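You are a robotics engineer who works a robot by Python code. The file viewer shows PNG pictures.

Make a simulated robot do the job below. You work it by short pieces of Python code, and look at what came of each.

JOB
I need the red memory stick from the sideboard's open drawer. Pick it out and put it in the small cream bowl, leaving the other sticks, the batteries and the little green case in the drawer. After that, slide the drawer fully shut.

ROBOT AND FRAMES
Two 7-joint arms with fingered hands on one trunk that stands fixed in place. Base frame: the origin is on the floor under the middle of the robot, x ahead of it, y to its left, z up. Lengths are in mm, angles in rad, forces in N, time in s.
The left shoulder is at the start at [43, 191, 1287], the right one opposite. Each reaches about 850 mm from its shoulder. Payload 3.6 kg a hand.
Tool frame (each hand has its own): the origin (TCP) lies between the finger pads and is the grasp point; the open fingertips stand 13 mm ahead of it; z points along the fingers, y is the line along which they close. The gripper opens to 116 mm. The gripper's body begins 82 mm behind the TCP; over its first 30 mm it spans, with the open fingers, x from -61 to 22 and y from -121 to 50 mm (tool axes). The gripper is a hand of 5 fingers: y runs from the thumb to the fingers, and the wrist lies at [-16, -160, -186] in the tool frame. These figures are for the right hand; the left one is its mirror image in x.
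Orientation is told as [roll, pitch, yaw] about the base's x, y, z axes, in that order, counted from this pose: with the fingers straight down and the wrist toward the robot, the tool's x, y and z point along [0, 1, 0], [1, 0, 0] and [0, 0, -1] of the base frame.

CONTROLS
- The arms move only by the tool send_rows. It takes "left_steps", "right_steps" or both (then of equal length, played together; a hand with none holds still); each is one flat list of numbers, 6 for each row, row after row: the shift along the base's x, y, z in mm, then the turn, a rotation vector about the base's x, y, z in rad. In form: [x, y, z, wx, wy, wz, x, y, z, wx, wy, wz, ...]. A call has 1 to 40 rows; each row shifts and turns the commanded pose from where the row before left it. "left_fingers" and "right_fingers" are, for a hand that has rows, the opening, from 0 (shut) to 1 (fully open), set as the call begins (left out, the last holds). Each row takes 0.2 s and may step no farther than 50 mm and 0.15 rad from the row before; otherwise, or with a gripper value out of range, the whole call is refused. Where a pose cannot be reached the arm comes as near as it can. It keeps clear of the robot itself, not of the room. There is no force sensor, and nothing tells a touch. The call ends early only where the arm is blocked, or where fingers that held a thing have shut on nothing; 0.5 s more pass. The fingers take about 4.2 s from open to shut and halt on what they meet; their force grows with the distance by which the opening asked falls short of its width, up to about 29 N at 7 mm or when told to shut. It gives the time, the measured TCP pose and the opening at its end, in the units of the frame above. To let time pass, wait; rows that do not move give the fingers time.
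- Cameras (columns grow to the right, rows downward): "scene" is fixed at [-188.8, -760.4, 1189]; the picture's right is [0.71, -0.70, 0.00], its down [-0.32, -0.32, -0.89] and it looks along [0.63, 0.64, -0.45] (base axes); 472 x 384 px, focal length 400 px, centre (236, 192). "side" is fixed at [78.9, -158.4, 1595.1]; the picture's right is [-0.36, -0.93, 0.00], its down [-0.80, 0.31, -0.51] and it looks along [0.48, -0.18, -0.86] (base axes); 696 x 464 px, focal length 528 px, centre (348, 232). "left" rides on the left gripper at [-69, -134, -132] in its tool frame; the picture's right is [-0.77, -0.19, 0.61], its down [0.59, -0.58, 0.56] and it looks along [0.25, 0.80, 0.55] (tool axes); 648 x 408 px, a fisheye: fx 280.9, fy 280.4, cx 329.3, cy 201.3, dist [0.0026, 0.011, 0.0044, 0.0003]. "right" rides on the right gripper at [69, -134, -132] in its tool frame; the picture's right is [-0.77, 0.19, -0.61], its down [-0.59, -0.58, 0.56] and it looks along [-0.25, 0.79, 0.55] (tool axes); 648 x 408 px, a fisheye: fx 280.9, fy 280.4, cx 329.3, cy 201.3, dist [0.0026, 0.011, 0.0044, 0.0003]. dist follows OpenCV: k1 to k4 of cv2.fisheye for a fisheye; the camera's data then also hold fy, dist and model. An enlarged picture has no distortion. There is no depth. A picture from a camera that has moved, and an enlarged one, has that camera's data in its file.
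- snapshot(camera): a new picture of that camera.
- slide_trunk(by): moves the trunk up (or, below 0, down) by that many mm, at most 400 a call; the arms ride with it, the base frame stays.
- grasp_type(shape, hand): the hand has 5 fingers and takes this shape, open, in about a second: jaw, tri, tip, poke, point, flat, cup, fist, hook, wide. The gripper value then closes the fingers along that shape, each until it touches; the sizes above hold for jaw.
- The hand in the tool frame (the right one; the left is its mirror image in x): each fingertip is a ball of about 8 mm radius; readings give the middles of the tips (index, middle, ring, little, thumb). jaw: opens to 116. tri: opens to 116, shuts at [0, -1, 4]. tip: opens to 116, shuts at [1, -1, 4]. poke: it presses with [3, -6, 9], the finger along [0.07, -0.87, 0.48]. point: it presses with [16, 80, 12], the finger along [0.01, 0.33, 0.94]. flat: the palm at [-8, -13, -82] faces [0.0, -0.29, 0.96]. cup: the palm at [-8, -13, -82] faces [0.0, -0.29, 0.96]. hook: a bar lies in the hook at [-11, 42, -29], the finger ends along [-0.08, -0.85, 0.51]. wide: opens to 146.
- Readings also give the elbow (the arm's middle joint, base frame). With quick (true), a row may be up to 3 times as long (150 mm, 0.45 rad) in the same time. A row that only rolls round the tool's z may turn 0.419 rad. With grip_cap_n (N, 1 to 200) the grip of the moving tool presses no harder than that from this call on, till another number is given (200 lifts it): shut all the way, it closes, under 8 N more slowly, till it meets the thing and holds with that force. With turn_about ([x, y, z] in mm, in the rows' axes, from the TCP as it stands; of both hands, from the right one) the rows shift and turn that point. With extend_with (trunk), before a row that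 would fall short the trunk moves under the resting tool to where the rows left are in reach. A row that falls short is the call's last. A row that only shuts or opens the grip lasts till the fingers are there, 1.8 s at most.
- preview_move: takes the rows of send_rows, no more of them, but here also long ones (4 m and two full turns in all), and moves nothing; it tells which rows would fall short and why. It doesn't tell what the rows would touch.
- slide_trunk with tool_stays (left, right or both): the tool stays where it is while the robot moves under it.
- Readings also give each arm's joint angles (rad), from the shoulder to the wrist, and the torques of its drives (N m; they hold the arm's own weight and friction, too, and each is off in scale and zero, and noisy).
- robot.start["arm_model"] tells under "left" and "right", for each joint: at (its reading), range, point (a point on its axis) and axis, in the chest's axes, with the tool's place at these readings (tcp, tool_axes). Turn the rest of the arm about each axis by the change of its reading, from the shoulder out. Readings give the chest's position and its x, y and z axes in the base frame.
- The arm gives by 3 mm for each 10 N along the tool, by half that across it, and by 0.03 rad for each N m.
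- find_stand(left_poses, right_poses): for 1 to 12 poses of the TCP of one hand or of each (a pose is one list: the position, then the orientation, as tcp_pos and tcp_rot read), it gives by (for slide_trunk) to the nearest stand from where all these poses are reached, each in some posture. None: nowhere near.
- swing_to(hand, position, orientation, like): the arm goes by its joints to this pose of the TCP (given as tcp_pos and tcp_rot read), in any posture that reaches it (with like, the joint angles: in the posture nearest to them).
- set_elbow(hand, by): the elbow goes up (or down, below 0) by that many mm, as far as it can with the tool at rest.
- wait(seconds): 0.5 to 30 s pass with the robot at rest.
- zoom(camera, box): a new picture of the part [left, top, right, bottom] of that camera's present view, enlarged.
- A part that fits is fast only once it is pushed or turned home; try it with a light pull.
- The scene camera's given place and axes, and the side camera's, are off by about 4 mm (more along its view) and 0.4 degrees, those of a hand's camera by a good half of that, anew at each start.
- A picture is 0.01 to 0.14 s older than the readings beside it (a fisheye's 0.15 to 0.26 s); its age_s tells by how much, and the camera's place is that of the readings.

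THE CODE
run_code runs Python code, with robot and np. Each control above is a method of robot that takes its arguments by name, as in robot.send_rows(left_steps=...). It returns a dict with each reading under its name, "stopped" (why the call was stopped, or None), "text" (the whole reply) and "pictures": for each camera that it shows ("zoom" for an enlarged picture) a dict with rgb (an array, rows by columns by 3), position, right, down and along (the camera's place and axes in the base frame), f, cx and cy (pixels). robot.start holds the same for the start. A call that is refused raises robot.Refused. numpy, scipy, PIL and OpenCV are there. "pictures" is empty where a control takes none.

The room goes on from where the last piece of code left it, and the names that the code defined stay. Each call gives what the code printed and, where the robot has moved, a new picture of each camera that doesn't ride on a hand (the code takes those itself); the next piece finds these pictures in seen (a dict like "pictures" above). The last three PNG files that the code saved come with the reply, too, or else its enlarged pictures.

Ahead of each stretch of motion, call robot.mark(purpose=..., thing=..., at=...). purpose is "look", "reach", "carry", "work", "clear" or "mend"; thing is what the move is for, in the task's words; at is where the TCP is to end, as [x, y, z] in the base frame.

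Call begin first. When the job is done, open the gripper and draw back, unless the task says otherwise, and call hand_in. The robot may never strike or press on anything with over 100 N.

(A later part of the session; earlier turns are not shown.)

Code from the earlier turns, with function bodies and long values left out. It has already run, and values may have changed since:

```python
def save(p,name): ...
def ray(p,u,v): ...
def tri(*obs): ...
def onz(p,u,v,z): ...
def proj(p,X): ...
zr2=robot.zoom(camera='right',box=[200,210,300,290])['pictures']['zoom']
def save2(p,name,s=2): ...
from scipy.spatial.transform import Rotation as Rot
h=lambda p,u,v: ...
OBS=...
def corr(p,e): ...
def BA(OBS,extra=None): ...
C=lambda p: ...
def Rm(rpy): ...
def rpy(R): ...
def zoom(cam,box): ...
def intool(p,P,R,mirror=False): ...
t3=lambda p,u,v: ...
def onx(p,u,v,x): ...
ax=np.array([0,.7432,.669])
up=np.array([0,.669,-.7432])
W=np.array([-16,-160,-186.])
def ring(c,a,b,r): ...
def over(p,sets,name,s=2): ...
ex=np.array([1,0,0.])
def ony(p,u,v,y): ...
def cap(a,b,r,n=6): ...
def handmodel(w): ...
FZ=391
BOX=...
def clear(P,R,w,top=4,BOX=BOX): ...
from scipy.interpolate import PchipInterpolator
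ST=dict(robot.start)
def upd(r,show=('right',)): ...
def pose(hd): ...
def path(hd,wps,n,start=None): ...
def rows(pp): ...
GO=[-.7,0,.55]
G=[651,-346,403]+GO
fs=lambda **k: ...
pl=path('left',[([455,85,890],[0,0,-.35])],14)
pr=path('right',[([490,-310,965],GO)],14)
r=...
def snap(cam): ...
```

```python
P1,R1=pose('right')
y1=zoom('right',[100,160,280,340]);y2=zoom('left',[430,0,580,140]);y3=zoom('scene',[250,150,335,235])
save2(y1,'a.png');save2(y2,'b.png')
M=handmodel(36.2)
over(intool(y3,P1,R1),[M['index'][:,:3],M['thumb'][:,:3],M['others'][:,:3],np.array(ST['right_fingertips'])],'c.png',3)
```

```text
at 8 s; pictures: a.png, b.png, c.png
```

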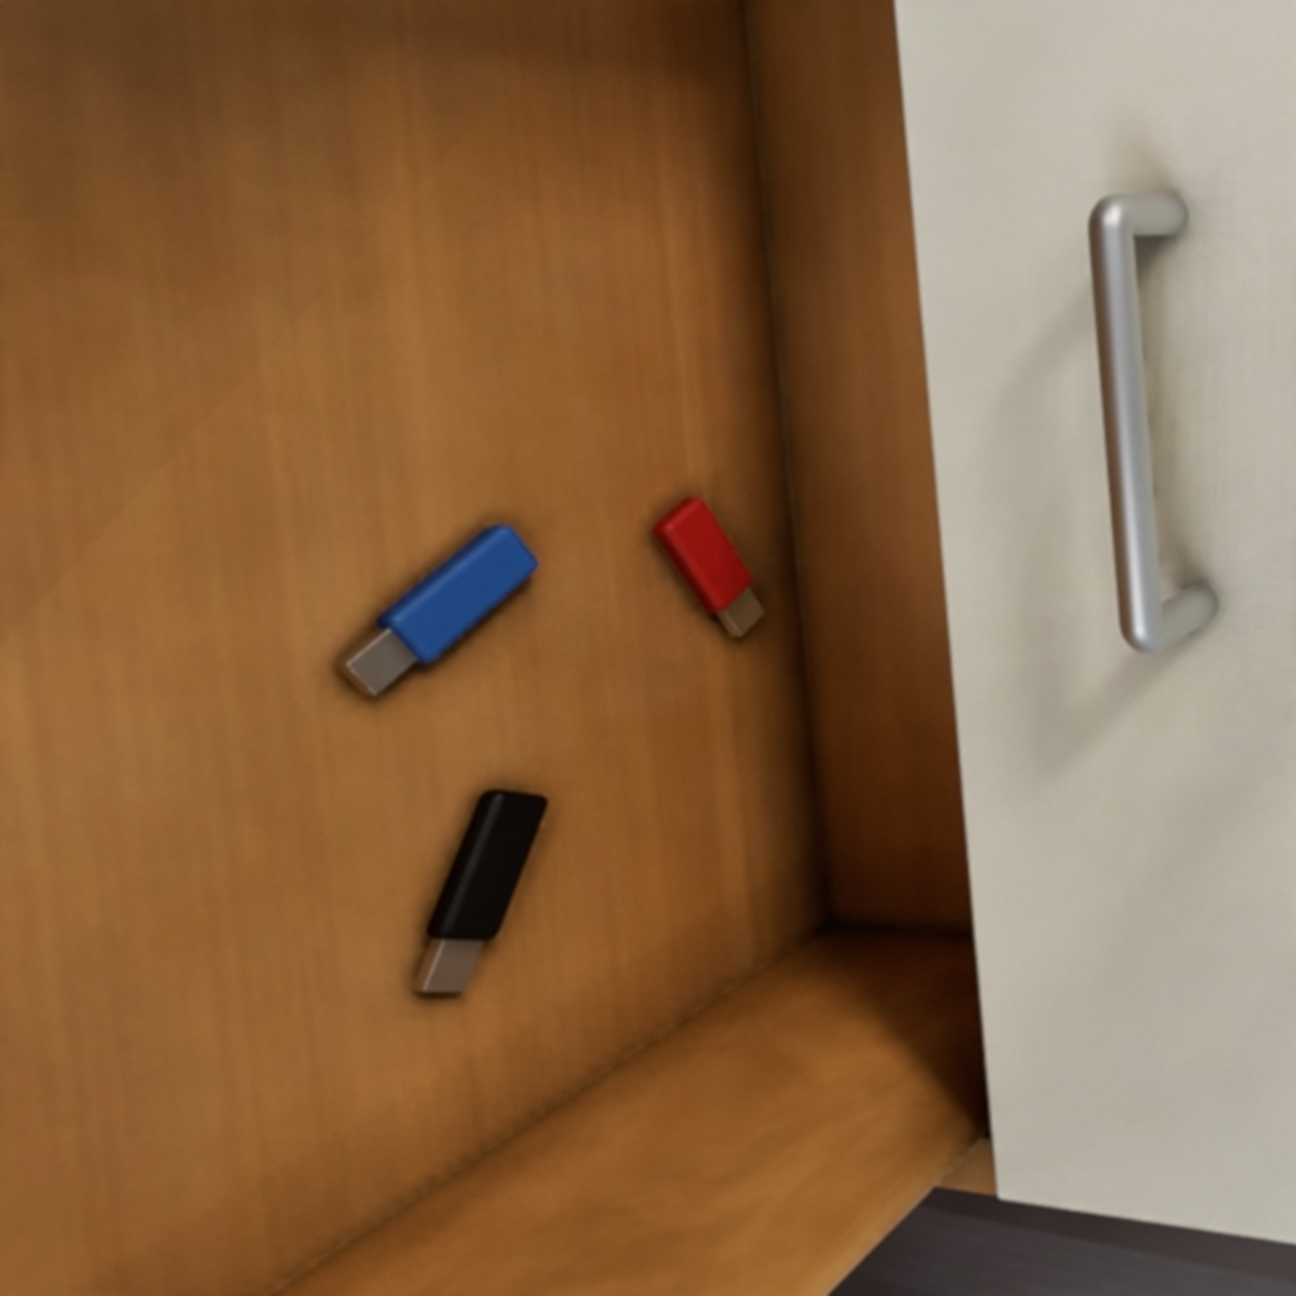

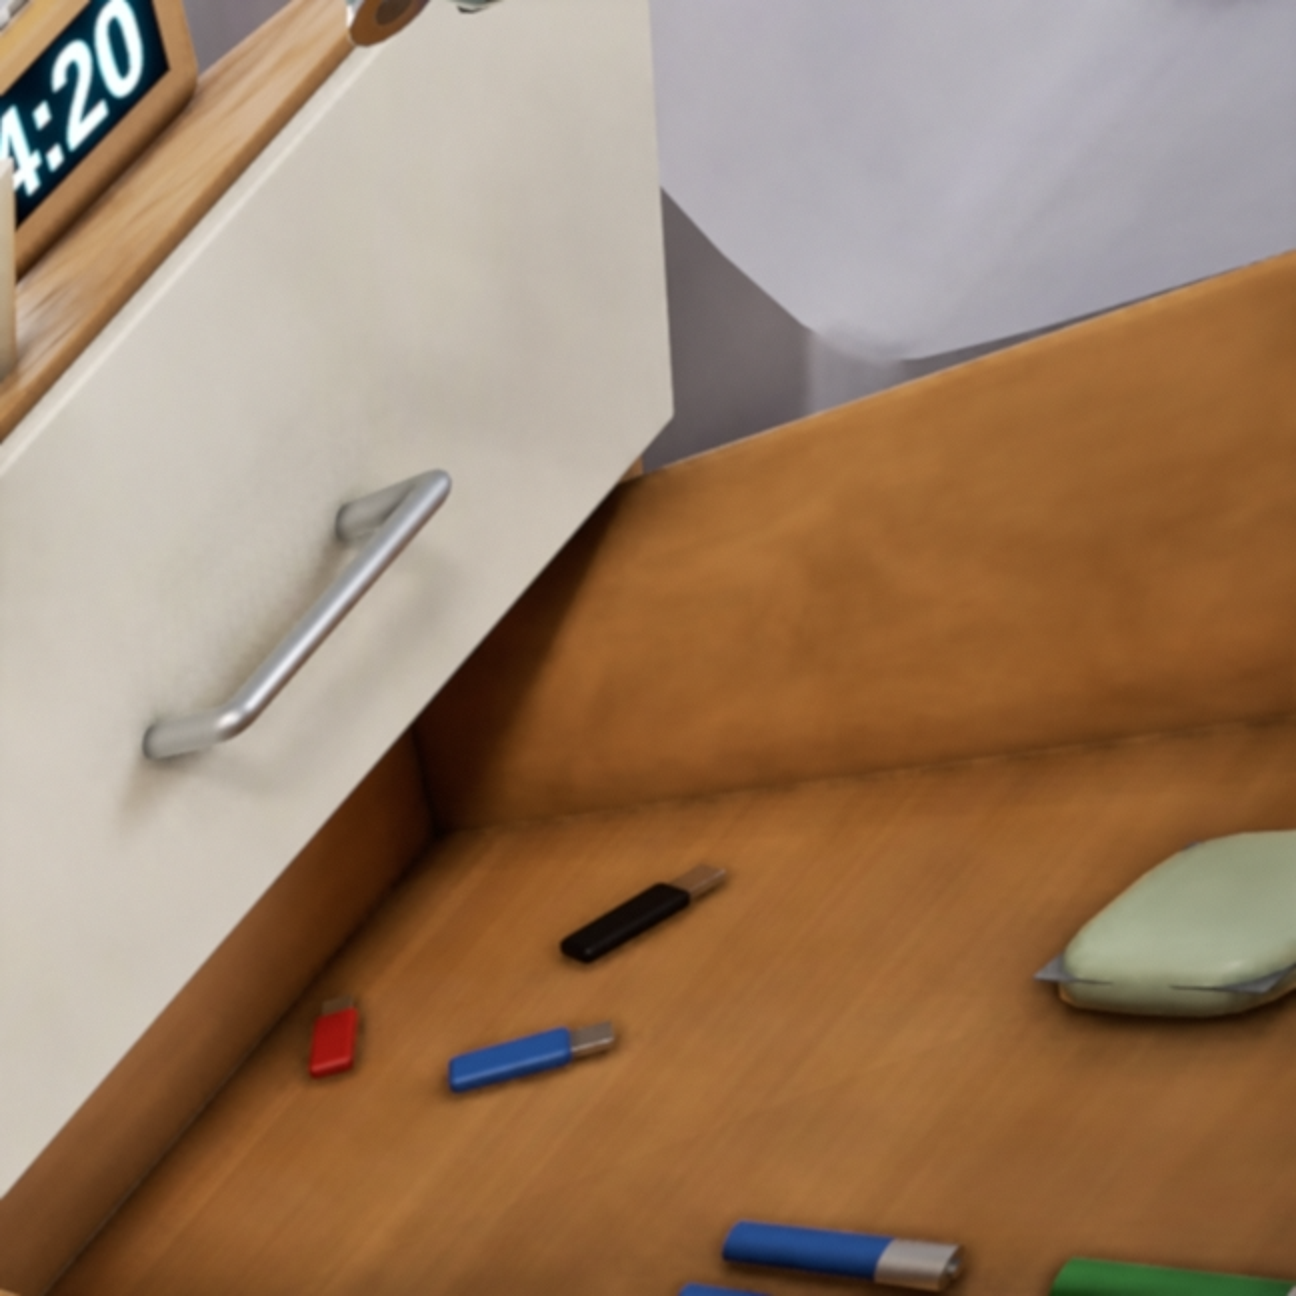

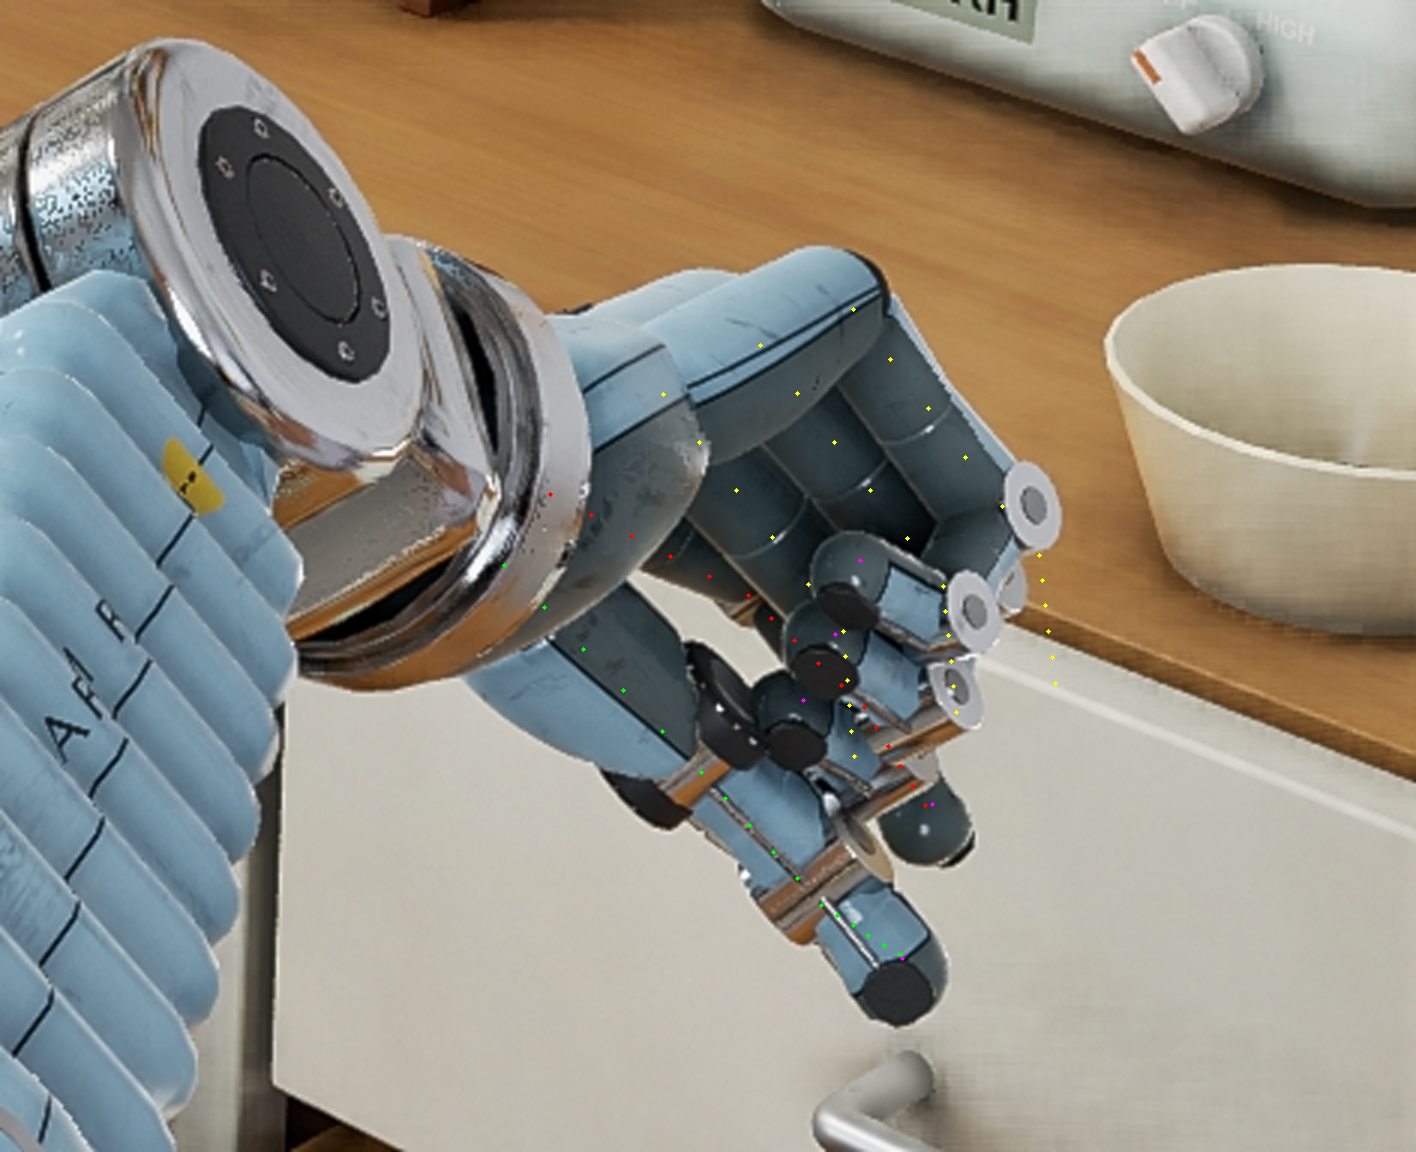

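```python
add={'uhL':[h(y1,1111,218),h(y2,226,723)],'uhR':[h(y1,1142,633),h(y2,435,486)],'uBR':[h(y1,999,1197),h(y2,673,414)],
'blueP':[h(y1,383,663),h(y2,592,1034)],'blackP':[h(y1,453,965),h(y2,697,879)],'blue':[h(y1,463,593),h(y2,511,1053)],'black':[h(y1,494,864),h(y2,626,916)],'red':[h(y1,709,554),h(y2,335,1037)],'redP':[h(y1,743,613)]}
for k in add: OBS[k]+=add[k]
OBS['backR']=[h(zr2,1083,660),h(y1,828,921),h(y2,439,832)]
E,PT,s=BA(OBS)
print(E,s.cost,np.abs(s.fun).max())
for n in PT: print(n,PT[n].round(1))
zt=PT['red'][2]
print('red corners',[onz(C(y1),u/2,v/2,zt) for u,v in [(700,496),(754,579),(718,614),(661,528)]])
print('wall top',[ony(C(y2),u/2,v/2,-509) for u,v in [(650,470),(1296,250)]])
for z in range(590,405,-20):
    best=max(((clear(np.array([x,-305,z]),Rm(GO),36,3),x) for x in range(480,630,10)),key=lambda a:a[0][0][0]);print(z,best)
```

```text
[[ 1.977 -2.594 -4.81   0.005  0.002  0.001]
 [ 0.558 -0.911 -3.184 -0.005  0.001 -0.004]
 [ 0.1   -5.624  0.014 -0.001  0.    -0.005]
 [-3.244 -0.183  0.778  0.001  0.001  0.001]] 38.483349513837624 3.4083942738781206
uhL [ 572.6 -244.8  618.5]
uhR [ 571.  -343.8  619.1]
lhL [ 270.4 -245.7  457.2]
lhR [ 269.9 -342.5  457.2]
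uBL [598.3 -74.4 540.5]
uBR [ 599.2 -515.2  540.6]
uTR [ 599.6 -514.5  712.6]
topR [ 617.2 -528.3  719.4]
lTL [297.6 -75.3 538.4]
lTLi [314.3 -74.4 537.6]
lBL [297.4 -74.9 382.4]
lTR [ 297.7 -514.9  538.4]
blueP [ 552.5 -350.2  397.8]
blackP [ 562.2 -439.7  396.9]
blue [ 574.4 -336.9  398.9]
black [ 574.6 -416.9  398.7]
red [ 653.5 -345.8  398.9]
redP [ 665.4 -369.7  398.5]
bowlrim [ 675.9 -280.   759.2]
backL [692.4 -94.7 395. ]
clkBL [ 733.8 -374.1  733.4]
clkBR [ 714.2 -472.   733.1]
backR [ 695.5 -498.6  392.4]
red corners [array([ 652.3, -325.2,  398.9]), array([ 670.7, -359. ,  398.9]), array([ 654.9, -367.1,  398.9]), array([ 636.7, -332.8,  398.9])]
wall top [array([ 604.2, -509. ,  527. ]), array([ 461.5, -509. ,  527.4])]
590 ([(46.0, 'index', 'uhandle'), (62.7, 'others', 'uhandle'), (76.0, 'index', 'upper')], 480)
570 ([(55.0, 'index', 'uhandle'), (61.8, 'others', 'uhandle'), (69.8, 'cam', 'front')], 480)
550 ([(49.9, 'cam', 'front'), (63.3, 'others', 'uhandle'), (64.1, 'index', 'uhandle')], 480)
530 ([(30.0, 'cam', 'front'), (67.1, 'others', 'uhandle'), (69.5, 'back', 'uhandle')], 480)
510 ([(14.6, 'back', 'uhandle'), (17.6, 'cam', 'front'), (18.6, 'others', 'uhandle')], 540)
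490 ([(13.9, 'cam', 'front'), (19.5, 'back', 'uhandle'), (20.9, 'others', 'uhandle')], 550)
470 ([(18.5, 'others', 'upper'), (22.0, 'cam', 'front'), (22.5, 'back', 'upper')], 560)
450 ([(15.2, 'wrist', 'front'), (22.0, 'cam', 'front'), (22.6, 'back', 'upper')], 560)
430 ([(14.1, 'back', 'upper'), (14.7, 'wrist', 'front'), (14.8, 'others', 'upper')], 580)
410 ([(-0.2, 'thumb', 'blue'), (9.6, 'back', 'divider'), (12.4, 'others', 'divider')], 620)
at 8 s; pictures: none, as the robot has not moved
```

```python
AM=robot.start['arm_model']
def fk(q,cp,cR,hd='right'):
    m=AM[hd];Rr=np.eye(3);t=np.zeros(3);pts=[]
    for i in range(7):
        p=np.array(m['point'][i]);a=np.array(m['axis'][i]);pts.append(cR@(Rr@p+t)+cp)
        Ri=Rot.from_rotvec(a/np.linalg.norm(a)*(q[i]-m['at'][i])).as_matrix()
        t=Rr@(p-Ri@p)+t;Rr=Rr@Ri
    return cR@(Rr@np.array(m['tcp'])+t)+cp,cR@Rr@np.array(m['tool_axes']).T,np.array(pts)
def chest(): return np.array(ST['chest position']),np.array(ST['chest axes']).T
print(fk(ST['right_joint angles'],*chest())[0],ST['right_tcp_pos'])
def ik(q,P,R,cp,cR,hd='right'):
    q=np.array(q,float)
    def e(q):
        p,r,_=fk(q,cp,cR,hd);return np.r_[p-P,200*Rot.from_matrix(r@R.T).as_rotvec()]
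    for it in range(6):
        e0=e(q);J=np.stack([(e(q+1e-4*np.eye(7)[i])-e0)/1e-4 for i in range(7)],1);q-=J.T@np.linalg.solve(J@J.T+25*np.eye(6),e0)
    return q
def boxd(X,b):
    lo,hi=b;q=np.maximum(np.array(lo)-X,X-np.array(hi));return np.linalg.norm(np.maximum(q,0),axis=1)+np.minimum(q.max(1),0)
def sim(pp,cp,cR,w=36,every=2,BOX=BOX):
    q=ST['right_joint angles']
    for i,(P,R) in enumerate(pp):
        q=ik(q,P,R,cp,cR);_,_,pts=fk(q,cp,cR);X=np.linspace(pts[3],pts[5],30)
        if i%every==0 or i==len(pp)-1: print(P.round(),q.round(2),'elb',pts[3].round(),'fore',round(min(boxd(X,BOX[b]).min() for b in('front','wallR'))-45),clear(P,R,w,2,BOX))
for d in (100,125):
    cp=np.array([64.7+.23*d,1,1055-d]);cR=Rot.from_euler('y',.218+d*.00078).as_matrix()
    pp=path('right',[([500,-292,575],GO),([542,-285,512],GO),([562,-285,462],GO),([605,-292,422],GO),([632,-315,410],GO),([653,-346,404],GO)],24,start=(P1-[0,0,d],R1))
    print(d);sim(pp,cp,cR)
```

```text
[ 488.941 -308.604  736.166] [489.6, -309.1, 735.9]
100
[ 490. -309.  636.] [-0.14  0.94  0.02  2.39  0.2  -0.85 -0.06] elb [  45. -444.  775.] fore 206 [(36.4, 'index', 'uhandle'), (66.5, 'index', 'upper')]
[ 490. -305.  625.] [-0.13  0.91 -0.01  2.37  0.16 -0.83 -0.06] elb [  44. -438.  767.] fore 195 [(33.3, 'index', 'uhandle'), (62.7, 'others', 'uhandle')]
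[ 492. -299.  606.] [-0.11  0.86 -0.06  2.33  0.11 -0.81 -0.07] elb [  44. -428.  753.] fore 176 [(30.6, 'index', 'uhandle'), (54.1, 'others', 'uhandle')]
[ 498. -293.  582.] [-0.08  0.81 -0.11  2.26  0.05 -0.77 -0.09] elb [  46. -414.  738.] fore 152 [(33.4, 'index', 'uhandle'), (43.7, 'others', 'uhandle')]
[ 511. -289.  554.] [-0.04  0.75 -0.16  2.16  0.   -0.72 -0.1 ] elb [  55. -401.  722.] fore 124 [(32.3, 'others', 'uhandle'), (37.3, 'index', 'uhandle')]
[ 534. -285.  524.] [ 0.04  0.7  -0.21  2.02 -0.03 -0.66 -0.11] elb [  75. -387.  707.] fore 95 [(15.3, 'back', 'uhandle'), (18.7, 'others', 'uhandle')]
[ 551. -285.  489.] [ 0.09  0.64 -0.24  1.87 -0.07 -0.56 -0.11] elb [  89. -372.  693.] fore 64 [(14.3, 'cam', 'front'), (19.6, 'back', 'uhandle')]
[ 567. -285.  455.] [ 0.15  0.59 -0.26  1.7  -0.11 -0.47 -0.11] elb [ 106. -355.  682.] fore 36 [(15.5, 'back', 'upper'), (17.5, 'others', 'upper')]
[ 595. -289.  429.] [ 0.25  0.55 -0.27  1.52 -0.12 -0.38 -0.12] elb [ 135. -343.  676.] fore 22 [(2.9, 'back', 'upper'), (4.5, 'others', 'upper')]
[ 619. -301.  415.] [ 0.33  0.55 -0.29  1.36 -0.1  -0.3  -0.11] elb [ 163. -340.  678.] fore 22 [(4.2, 'thumb', 'blue'), (4.7, 'back', 'divider')]
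[ 637. -321.  408.] [ 0.4   0.59 -0.32  1.24 -0.05 -0.23 -0.11] elb [ 184. -345.  685.] fore 27 [(7.1, 'back', 'divider'), (9.5, 'thumb', 'blue')]
[ 648. -336.  405.] [ 0.45  0.61 -0.35  1.15 -0.02 -0.18 -0.1 ] elb [ 199. -350.  692.] fore 33 [(7.5, 'index', 'back'), (7.6, 'back', 'divider')]
[ 653. -346.  404.] [ 0.47  0.63 -0.37  1.1   0.01 -0.15 -0.09] elb [ 207. -353.  697.] fore 37 [(2.0, 'index', 'back'), (7.4, 'back', 'divider')]
125
[ 490. -309.  611.] [-0.15  0.94  0.04  2.41  0.19 -0.84 -0.05] elb [  45. -444.  752.] fore 181 [(33.5, 'index', 'uhandle'), (58.1, 'others', 'uhandle')]
[ 491. -304.  602.] [-0.13  0.91  0.    2.39  0.16 -0.84 -0.06] elb [  47. -438.  743.] fore 172 [(32.1, 'index', 'uhandle'), (54.4, 'others', 'uhandle')]
[ 496. -296.  586.] [-0.1   0.86 -0.05  2.36  0.1  -0.84 -0.07] elb [  50. -428.  729.] fore 156 [(33.1, 'index', 'uhandle'), (46.4, 'others', 'uhandle')]
[ 505. -290.  565.] [-0.06  0.82 -0.11  2.29  0.06 -0.8  -0.08] elb [  56. -417.  715.] fore 135 [(35.0, 'index', 'uhandle'), (37.1, 'others', 'uhandle')]
[ 522. -287.  541.] [ 0.    0.77 -0.16  2.19  0.02 -0.76 -0.09] elb [  70. -406.  700.] fore 111 [(23.6, 'others', 'uhandle'), (27.4, 'back', 'uhandle')]
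[ 542. -285.  512.] [ 0.06  0.73 -0.2   2.06 -0.01 -0.69 -0.1 ] elb [  85. -394.  686.] fore 84 [(11.7, 'back', 'uhandle'), (16.0, 'others', 'uhandle')]
[ 555. -285.  478.] [ 0.1   0.67 -0.23  1.92 -0.05 -0.6  -0.11] elb [  94. -379.  673.] fore 53 [(16.5, 'cam', 'front'), (21.8, 'others', 'upper')]
[ 573. -286.  448.] [ 0.16  0.62 -0.25  1.77 -0.08 -0.52 -0.11] elb [ 111. -365.  663.] fore 29 [(10.1, 'back', 'upper'), (14.6, 'others', 'upper')]
[ 599. -291.  425.] [ 0.25  0.6  -0.27  1.6  -0.08 -0.44 -0.11] elb [ 138. -356.  657.] fore 17 [(3.7, 'back', 'upper'), (6.1, 'others', 'upper')]
[ 622. -304.  414.] [ 0.33  0.61 -0.29  1.47 -0.05 -0.37 -0.11] elb [ 162. -356.  660.] fore 17 [(4.0, 'thumb', 'blue'), (5.7, 'back', 'divider')]
[ 638. -322.  408.] [ 0.38  0.64 -0.31  1.37 -0.   -0.31 -0.11] elb [ 180. -361.  667.] fore 21 [(7.4, 'back', 'divider'), (9.8, 'thumb', 'blue')]
[ 648. -337.  405.] [ 0.42  0.67 -0.34  1.29  0.03 -0.26 -0.11] elb [ 192. -366.  674.] fore 26 [(7.1, 'index', 'back'), (7.5, 'back', 'divider')]
[ 653. -346.  404.] [ 0.44  0.69 -0.35  1.25  0.06 -0.24 -0.11] elb [ 199. -370.  678.] fore 29 [(2.0, 'index', 'back'), (7.4, 'back', 'divider')]
at 8 s; pictures: none, as the robot has not moved
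```

```python
print('back wall',[onz(C(y1),u/2,v/2,391) for u,v in [(744,10),(775,370),(793,560),(812,780)]])
f1=zoom('right',[285,135,455,315]);f2=zoom('side',[290,225,420,345])
u,v=proj(C(snap('left')),P1+[0,20,40])[0];print(u,v)
f3=zoom('left',[380,0,500,70])
sets=[M['index'][:,:3],M['thumb'][:,:3],M['others'][:,:3],np.array(ST['right_fingertips']),M['back'][:,:3]]
over(intool(f1,P1,R1),sets,'a.png');over(intool(f2,P1,R1),sets,'b.png');over(intool(f3,P1,R1),sets,'c.png')
```

```text
back wall [array([ 696.9, -152.2,  391. ]), array([ 695.9, -286.3,  391. ]), array([ 696.1, -358.6,  391. ]), array([ 695.5, -443.3,  391. ])]
477.1156320532294 -84.7137066324546
at 8 s; pictures: a.png, b.png, c.png
```

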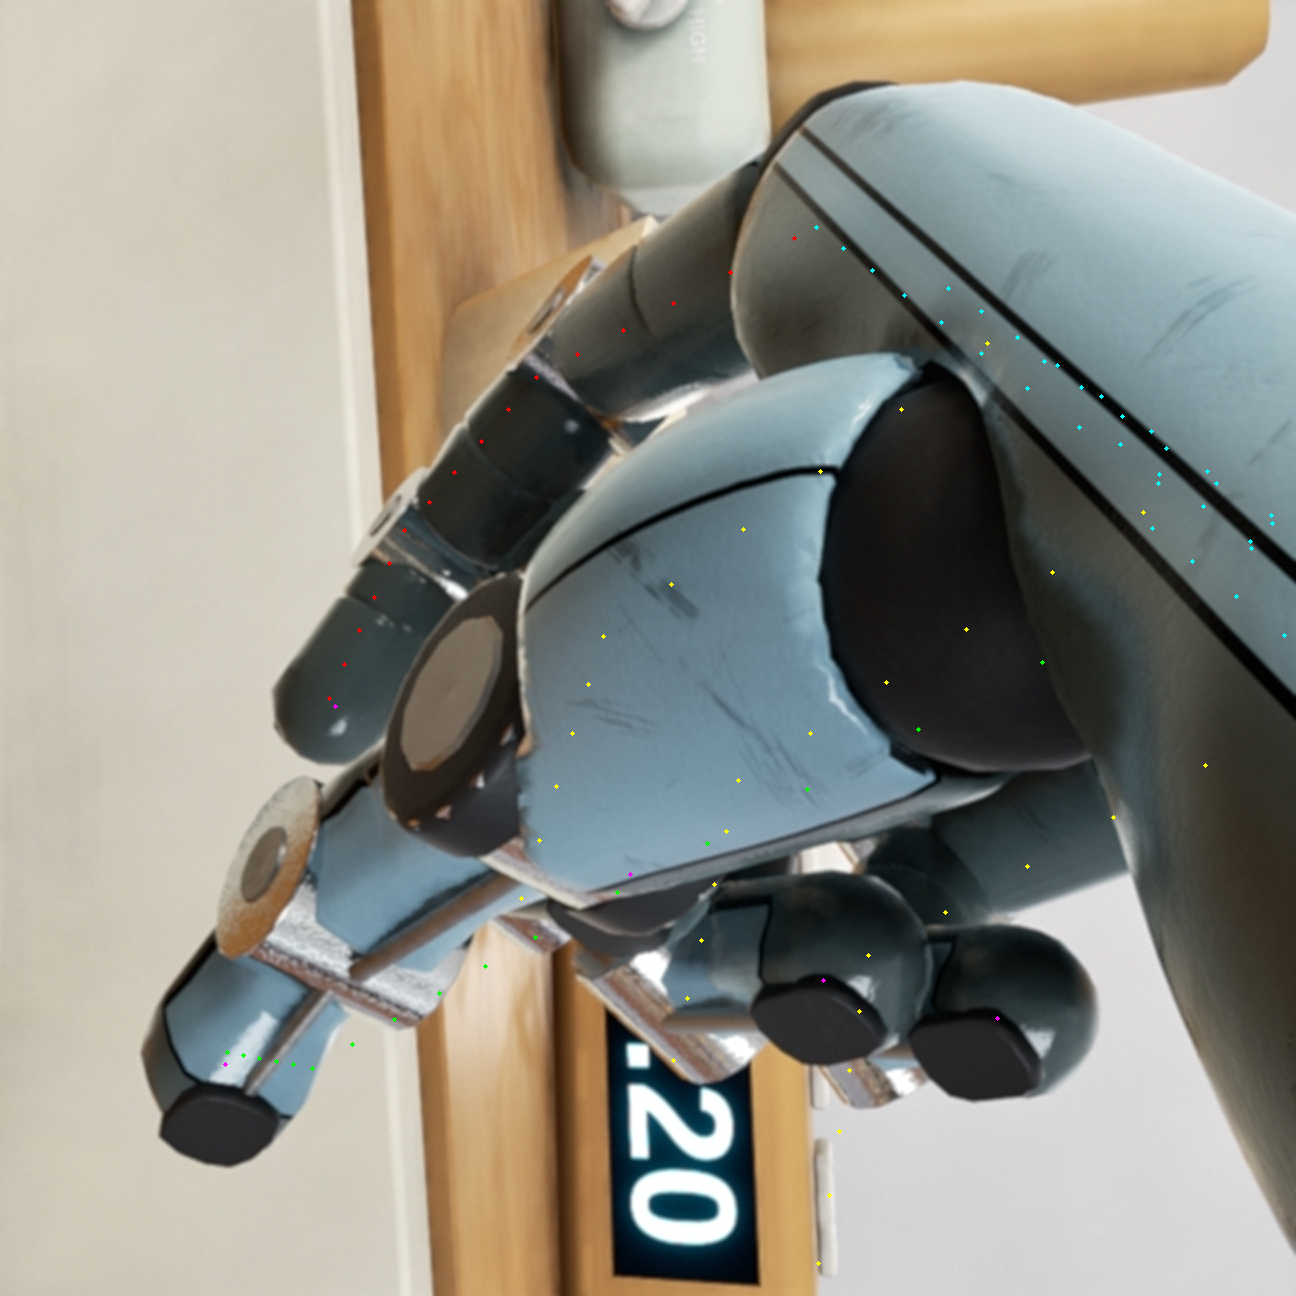

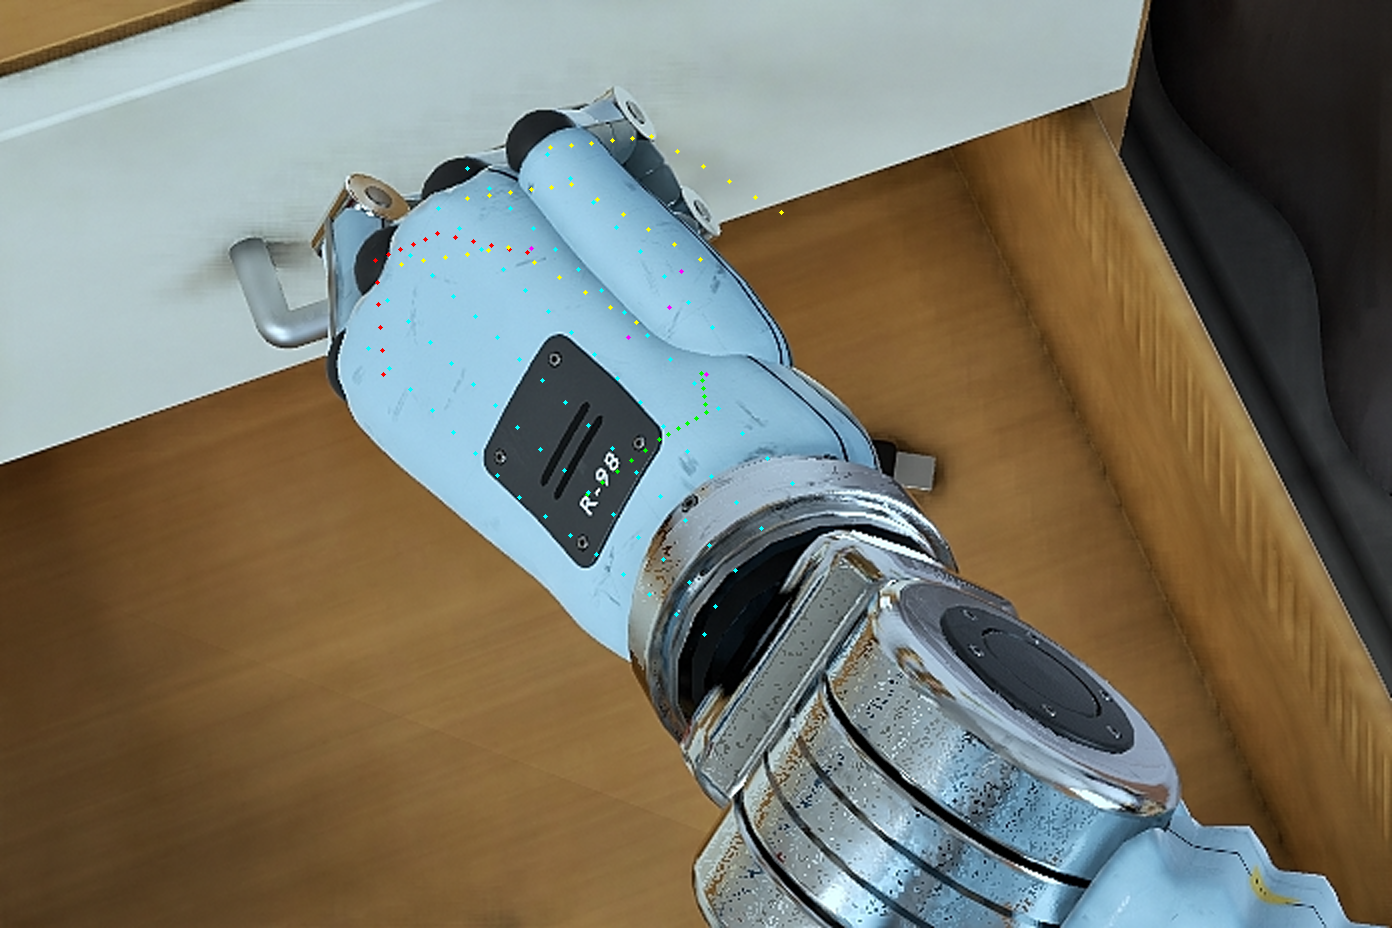

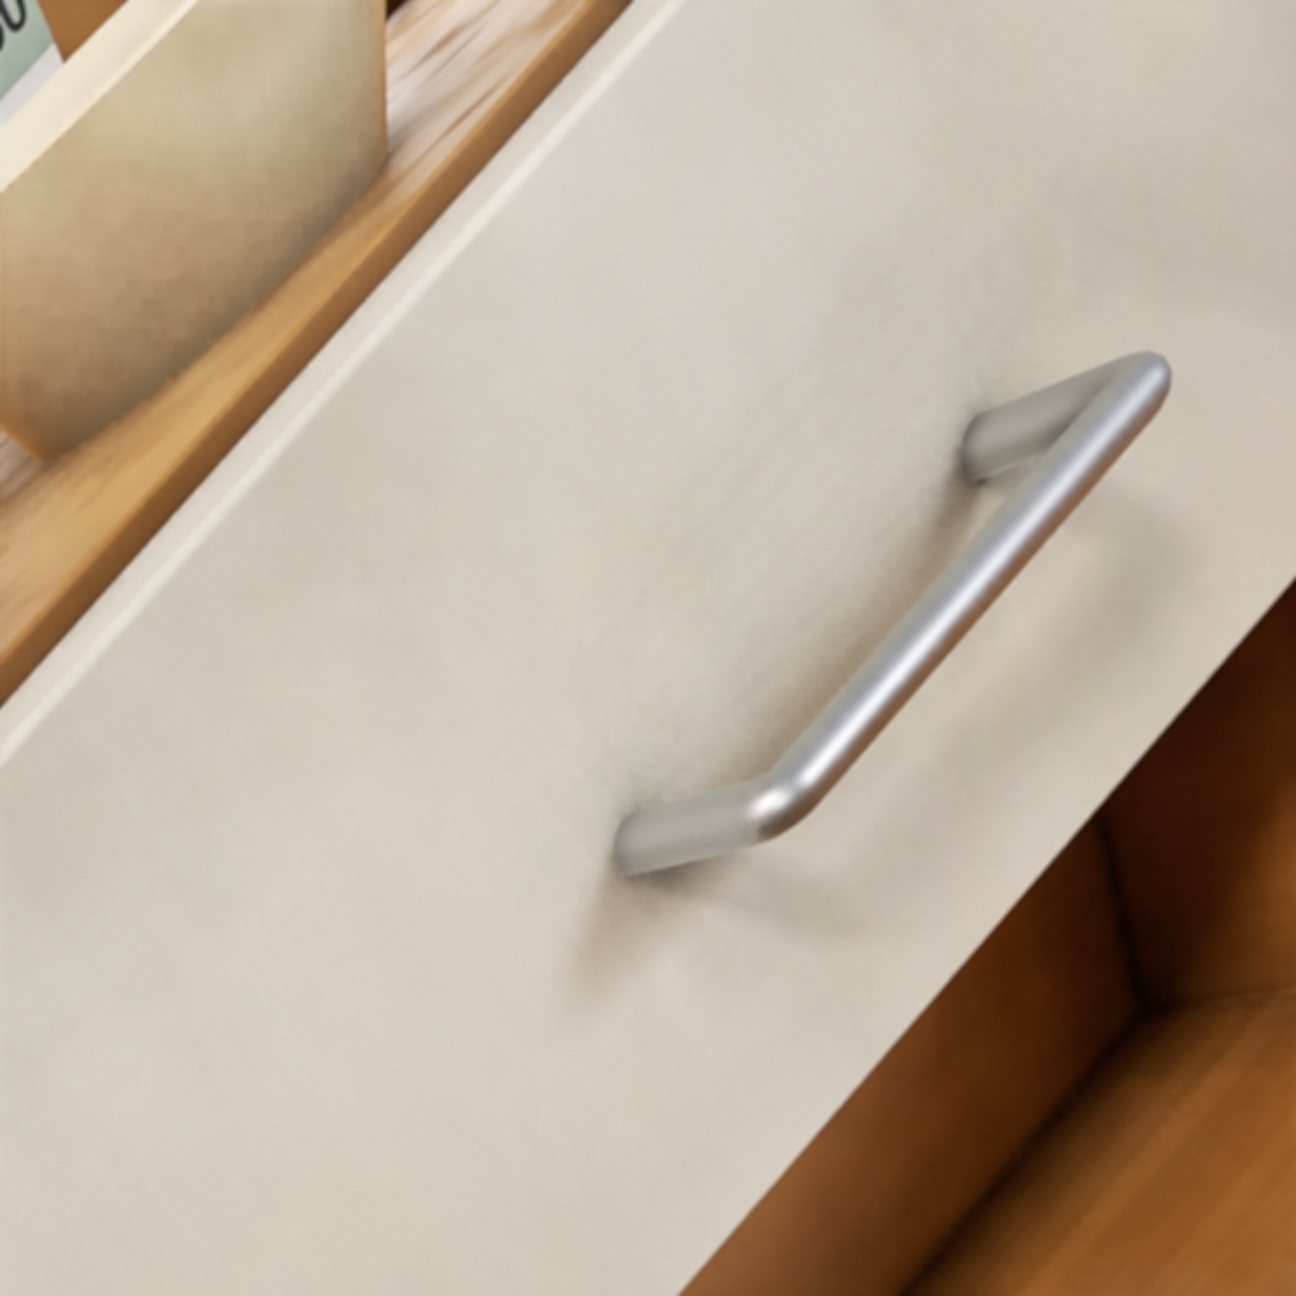

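```python
a_,b_,c_=intool(f1,P1,R1),intool(f2,P1,R1),intool(y3,P1,R1)
print('iPIP',tri(h(a_,600,355),h(b_,345,218)),'lPIP',tri(h(b_,630,112),t3(c_,1030,505)),'lMCP',tri(h(b_,543,148),t3(c_,840,305)))
def handmodel(w):
    g=w/2+8;M={}
    M['index']=cap([0,g,4],[3,g*.75+20,-14],8,3)+cap([3,g*.75+20,-14],[8,40+.35*g,-44],9,4)+cap([8,40+.35*g,-44],[14,12,-84],10,4)
    M['thumb']=cap([1,-g,4],[2,-g*.8-9,-18],9,3)+cap([2,-g*.8-9,-18],[3,-22-.45*g,-50],12,4)+cap([3,-22-.45*g,-50],[5,-45,-95],14,4)
    M['others']=sum([cap([x,y,-87],[x,y-4,-38],10,4)+cap([x,y-4,-38],[x,y-30,-32],10,3) for x,y in [(-10,22),(-31,15),(-52,3)]],[])
    M['back']=sum([cap([x,18,-101+dz+13],[x,-35,-121+dz+13],12,8)+cap([x,-35,-121+dz+13],[x2,-90,-144+dz+13],12,8) for x,x2,dz in [(11,3,4),(-2,-5,0),(-14,-14,-1),(-26,-24,0),(-36,-34,4)]],[])+cap([-51,2,-88],[-47,-50,-108],12,8)
    M['flange']=[np.r_[p,2] for d in (64,77) for p in ring(W+ax*d,ex,up,32)]
    M['wrist']=[np.r_[W,56]]
    M['cam']=[np.array([70,-141,-137,20.])]+cap([10,-115,-135],[69,-138,-136],10)
    return {k:np.array(v) for k,v in M.items()}
BOX.update(upper=([598,-530,540],[950,400,720]),divider=([616,-530,531],[950,-70,545]),uhandle=([566,-350,613],[598,-240,625]),front=([297,-515,382],[316,-76,538]),front2=([297,-515,382],[324,-76,527]),back=([696,-512,380],[707,-80,530]),blue=([545,-360,FZ],[596,-319,FZ+8.5]))
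MM=np.vstack(list(handmodel(36).values()))
def cl(P,R):
    X=MM[:,:3]@R.T+P
    w=R@W+P;F=np.linspace(w,w+np.array([-.91,-.22,.34])*150,8)
    X=np.vstack([X,F]);r=np.r_[MM[:,3],np.full(8,43)]
    return min((boxd(X,b)-r).min() for k,b in BOX.items() if k not in('wallR','batt'))
from scipy.optimize import minimize
st=(P1-[0,0,100],R1)
def mk(x): return [(list(x[0:3]),[x[3]/200,x[4]/200,.55]),(list(x[5:8]),[x[8]/200,x[9]/200,.55]),([612,-285,411],GO)]
x0=np.array([535,-280,520,-140,0,570,-272,435,-130,0.])
def cost(x):
    c=np.array([cl(*p) for p in path('right',mk(x),24,start=st)])
    return (np.maximum(24-c,0)**2).sum()+.03*((x-x0)**2).sum()
o=minimize(cost,x0,method='Powell',options=dict(maxfev=900));print(mk(o.x.round()))
cp=np.array([87.7,1,955]);cR=Rot.from_euler('y',.296).as_matrix()
sim(path('right',mk(o.x),24,start=st),cp,cR,every=1)
```

```text
iPIP (array([  3. ,  52.8, -43. ]), [0.8, 0.8]) lPIP (array([-55.4,   5.6, -42.1]), [0.1, 0.1]) lMCP (array([-51.3,   3.3, -89.1]), [0.2, 0.2])
[([np.float64(532.0), np.float64(-231.0), np.float64(500.0)], [np.float64(-0.565), np.float64(0.095), 0.55]), ([np.float64(571.0), np.float64(-264.0), np.float64(420.0)], [np.float64(-0.7), np.float64(0.065), 0.55]), ([612, -285, 411], [-0.7, 0, 0.55])]
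[ 490. -309.  636.] [-0.14  0.94  0.02  2.39  0.2  -0.85 -0.06] elb [  45. -444.  775.] fore 206 [(43.5, 'index', 'uhandle'), (71.7, 'index', 'upper')]
[ 490. -305.  632.] [-0.12  0.93  0.    2.39  0.2  -0.86 -0.06] elb [  49. -442.  772.] fore 204 [(41.5, 'index', 'uhandle'), (70.8, 'index', 'upper')]
[ 491. -299.  627.] [-0.1   0.92 -0.02  2.38  0.19 -0.88 -0.06] elb [  53. -440.  767.] fore 200 [(38.8, 'index', 'uhandle'), (67.2, 'others', 'uhandle')]
[ 493. -292.  620.] [-0.07  0.91 -0.05  2.37  0.19 -0.9  -0.06] elb [  59. -437.  761.] fore 196 [(36.1, 'index', 'uhandle'), (62.2, 'others', 'uhandle')]
[ 495. -284.  612.] [-0.04  0.89 -0.09  2.36  0.18 -0.92 -0.06] elb [  66. -432.  754.] fore 190 [(33.7, 'index', 'uhandle'), (56.6, 'others', 'uhandle')]
[ 498. -275.  602.] [-0.01  0.87 -0.12  2.34  0.17 -0.94 -0.06] elb [  73. -427.  746.] fore 183 [(31.1, 'index', 'uhandle'), (50.8, 'others', 'uhandle')]
[ 501. -266.  591.] [ 0.02  0.84 -0.16  2.32  0.16 -0.96 -0.06] elb [  80. -420.  737.] fore 175 [(30.6, 'index', 'uhandle'), (44.1, 'others', 'uhandle')]
[ 504. -257.  579.] [ 0.06  0.81 -0.2   2.28  0.14 -0.97 -0.06] elb [  86. -413.  729.] fore 165 [(34.8, 'index', 'uhandle'), (37.7, 'others', 'uhandle')]
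[ 508. -249.  566.] [ 0.08  0.78 -0.23  2.25  0.12 -0.97 -0.07] elb [  93. -406.  721.] fore 155 [(32.8, 'others', 'uhandle'), (43.2, 'index', 'uhandle')]
[ 513. -243.  552.] [ 0.11  0.75 -0.26  2.2   0.11 -0.96 -0.07] elb [  98. -398.  714.] fore 143 [(27.8, 'others', 'uhandle'), (37.0, 'back', 'uhandle')]
[ 518. -237.  538.] [ 0.13  0.73 -0.29  2.15  0.09 -0.94 -0.07] elb [ 103. -390.  707.] fore 132 [(24.7, 'others', 'uhandle'), (32.8, 'back', 'uhandle')]
[ 523. -234.  523.] [ 0.15  0.7  -0.31  2.1   0.07 -0.91 -0.07] elb [ 107. -384.  701.] fore 119 [(22.0, 'others', 'uhandle'), (26.6, 'back', 'uhandle')]
[ 529. -232.  508.] [ 0.16  0.68 -0.33  2.04  0.05 -0.88 -0.08] elb [ 111. -377.  697.] fore 107 [(22.4, 'others', 'uhandle'), (22.5, 'back', 'uhandle')]
[ 535. -232.  492.] [ 0.17  0.66 -0.34  1.97  0.03 -0.83 -0.08] elb [ 114. -371.  692.] fore 93 [(23.6, 'back', 'uhandle'), (24.5, 'others', 'uhandle')]
[ 541. -236.  475.] [ 0.18  0.63 -0.35  1.9  -0.01 -0.77 -0.08] elb [ 115. -365.  688.] fore 76 [(27.9, 'cam', 'front'), (28.6, 'cam', 'front2')]
[ 547. -242.  457.] [ 0.19  0.6  -0.35  1.82 -0.06 -0.7  -0.08] elb [ 116. -357.  683.] fore 59 [(20.0, 'cam', 'front2'), (25.7, 'cam', 'front')]
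[ 554. -249.  442.] [ 0.19  0.58 -0.35  1.74 -0.12 -0.63 -0.08] elb [ 117. -349.  678.] fore 43 [(22.3, 'cam', 'front2'), (24.0, 'back', 'upper')]
[ 561. -256.  430.] [ 0.2   0.55 -0.34  1.67 -0.17 -0.57 -0.07] elb [ 120. -343.  674.] fore 30 [(25.5, 'back', 'upper'), (26.9, 'others', 'upper')]
[ 568. -262.  422.] [ 0.22  0.53 -0.33  1.61 -0.2  -0.51 -0.07] elb [ 123. -338.  672.] fore 22 [(24.2, 'back', 'upper'), (24.9, 'others', 'upper')]
[ 576. -267.  418.] [ 0.23  0.53 -0.32  1.56 -0.21 -0.47 -0.06] elb [ 128. -336.  671.] fore 18 [(21.3, 'back', 'upper'), (22.3, 'others', 'upper')]
[ 585. -272.  415.] [ 0.25  0.52 -0.32  1.51 -0.21 -0.43 -0.06] elb [ 135. -334.  671.] fore 17 [(18.5, 'back', 'upper'), (19.7, 'others', 'upper')]
[ 594. -276.  413.] [ 0.27  0.52 -0.31  1.47 -0.21 -0.39 -0.05] elb [ 142. -334.  671.] fore 16 [(16.8, 'back', 'upper'), (18.5, 'others', 'upper')]
[ 602. -280.  412.] [ 0.29  0.52 -0.31  1.43 -0.2  -0.36 -0.05] elb [ 149. -333.  672.] fore 17 [(16.3, 'back', 'divider'), (16.3, 'back', 'upper')]
[ 608. -283.  411.] [ 0.31  0.53 -0.31  1.41 -0.19 -0.34 -0.04] elb [ 154. -334.  673.] fore 18 [(13.0, 'back', 'divider'), (13.4, 'thumb', 'blue')]
[ 612. -285.  411.] [ 0.32  0.53 -0.31  1.39 -0.19 -0.33 -0.04] elb [ 157. -334.  673.] fore 19 [(11.0, 'back', 'divider'), (11.4, 'thumb', 'blue')]
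at 8 s; pictures: none, as the robot has not moved
```

```python
robot.mark(purpose='reach',thing='red memory stick',at=[590,-275,417])
r=upd(robot.slide_trunk(by=-105))
wp=[([532,-243,500],[-.6,.08,.55]),([570,-264,424],[-.69,.05,.55]),([590,-275,417],[-.7,.025,.55])]
full=path('right',wp+[([630,-305,409],GO),([653,-346,403],GO)],30)
pv=robot.preview_move(right_steps=rows(full));print(pv['text'])
pp=path('right',wp,16)
print(min(cl(*p) for p in pp))
if 'every row' in pv['text'] and not r['stopped']:
    upd(robot.send_rows(right_steps=rows(pp),right_fingers=0.26))
save2(snap('right'),'a.png');save2(snap('left'),'b.png')
```

```text
t 9.6 stopped None
  right tcp_pos [489.0, -309.9, 629.6]
  right tcp_rot [-0.695, 0.001, 0.552]
  right grip_width 36.2
  right fingertips [[-0.3, 25.9, 4.3], [-10.9, -19.7, -40.7], [-25.2, -27.3, -50.4], [-36.6, -28.3, -59.3], [0.7, -27.3, 4.3]]
  right joint angles [-0.159, 0.915, 0.075, 2.438, 0.195, -0.84, -0.075]
  right joint torques [1.6, 6.24, 4.66, 5.08, -0.75, 1.19, 0.07]
  right elbow [42.8, -439.9, 771.8]
  chest [105.4, -0.7, 950.9] [0.9369, 0.0001, -0.3496] [-142.0, 620.0]
every row is in reach
right fingertips at the last pose, as now bent (base frame): [[676.0, -335.0, 401.0], [626.0, -340.0, 442.0], [623.0, -348.0, 459.0], [623.0, -352.0, 473.0], [631.0, -361.0, 400.0]]
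14.551918818581964
t 13.3 stopped None
  right tcp_pos [591.9, -274.7, 417.1]
  right tcp_rot [-0.701, 0.027, 0.545]
  right grip_width 29.7
  right fingertips [[0.3, 22.2, 3.4], [-9.9, -19.7, -42.2], [-26.3, -27.7, -51.2], [-36.6, -28.3, -59.3], [1.1, -24.5, 4.5]]
  right joint angles [0.255, 0.524, -0.264, 1.585, -0.188, -0.44, -0.094]
  right joint torques [5.3, 5.23, 3.58, 6.96, -0.4, 1.08, 0.07]
  right elbow [137.6, -335.4, 663.3]
  chest [105.4, -0.7, 950.8] [0.9369, 0.0, -0.3496] [-142.0, 620.0]
at 13 s; pictures: scene, side, a.png, b.png
```

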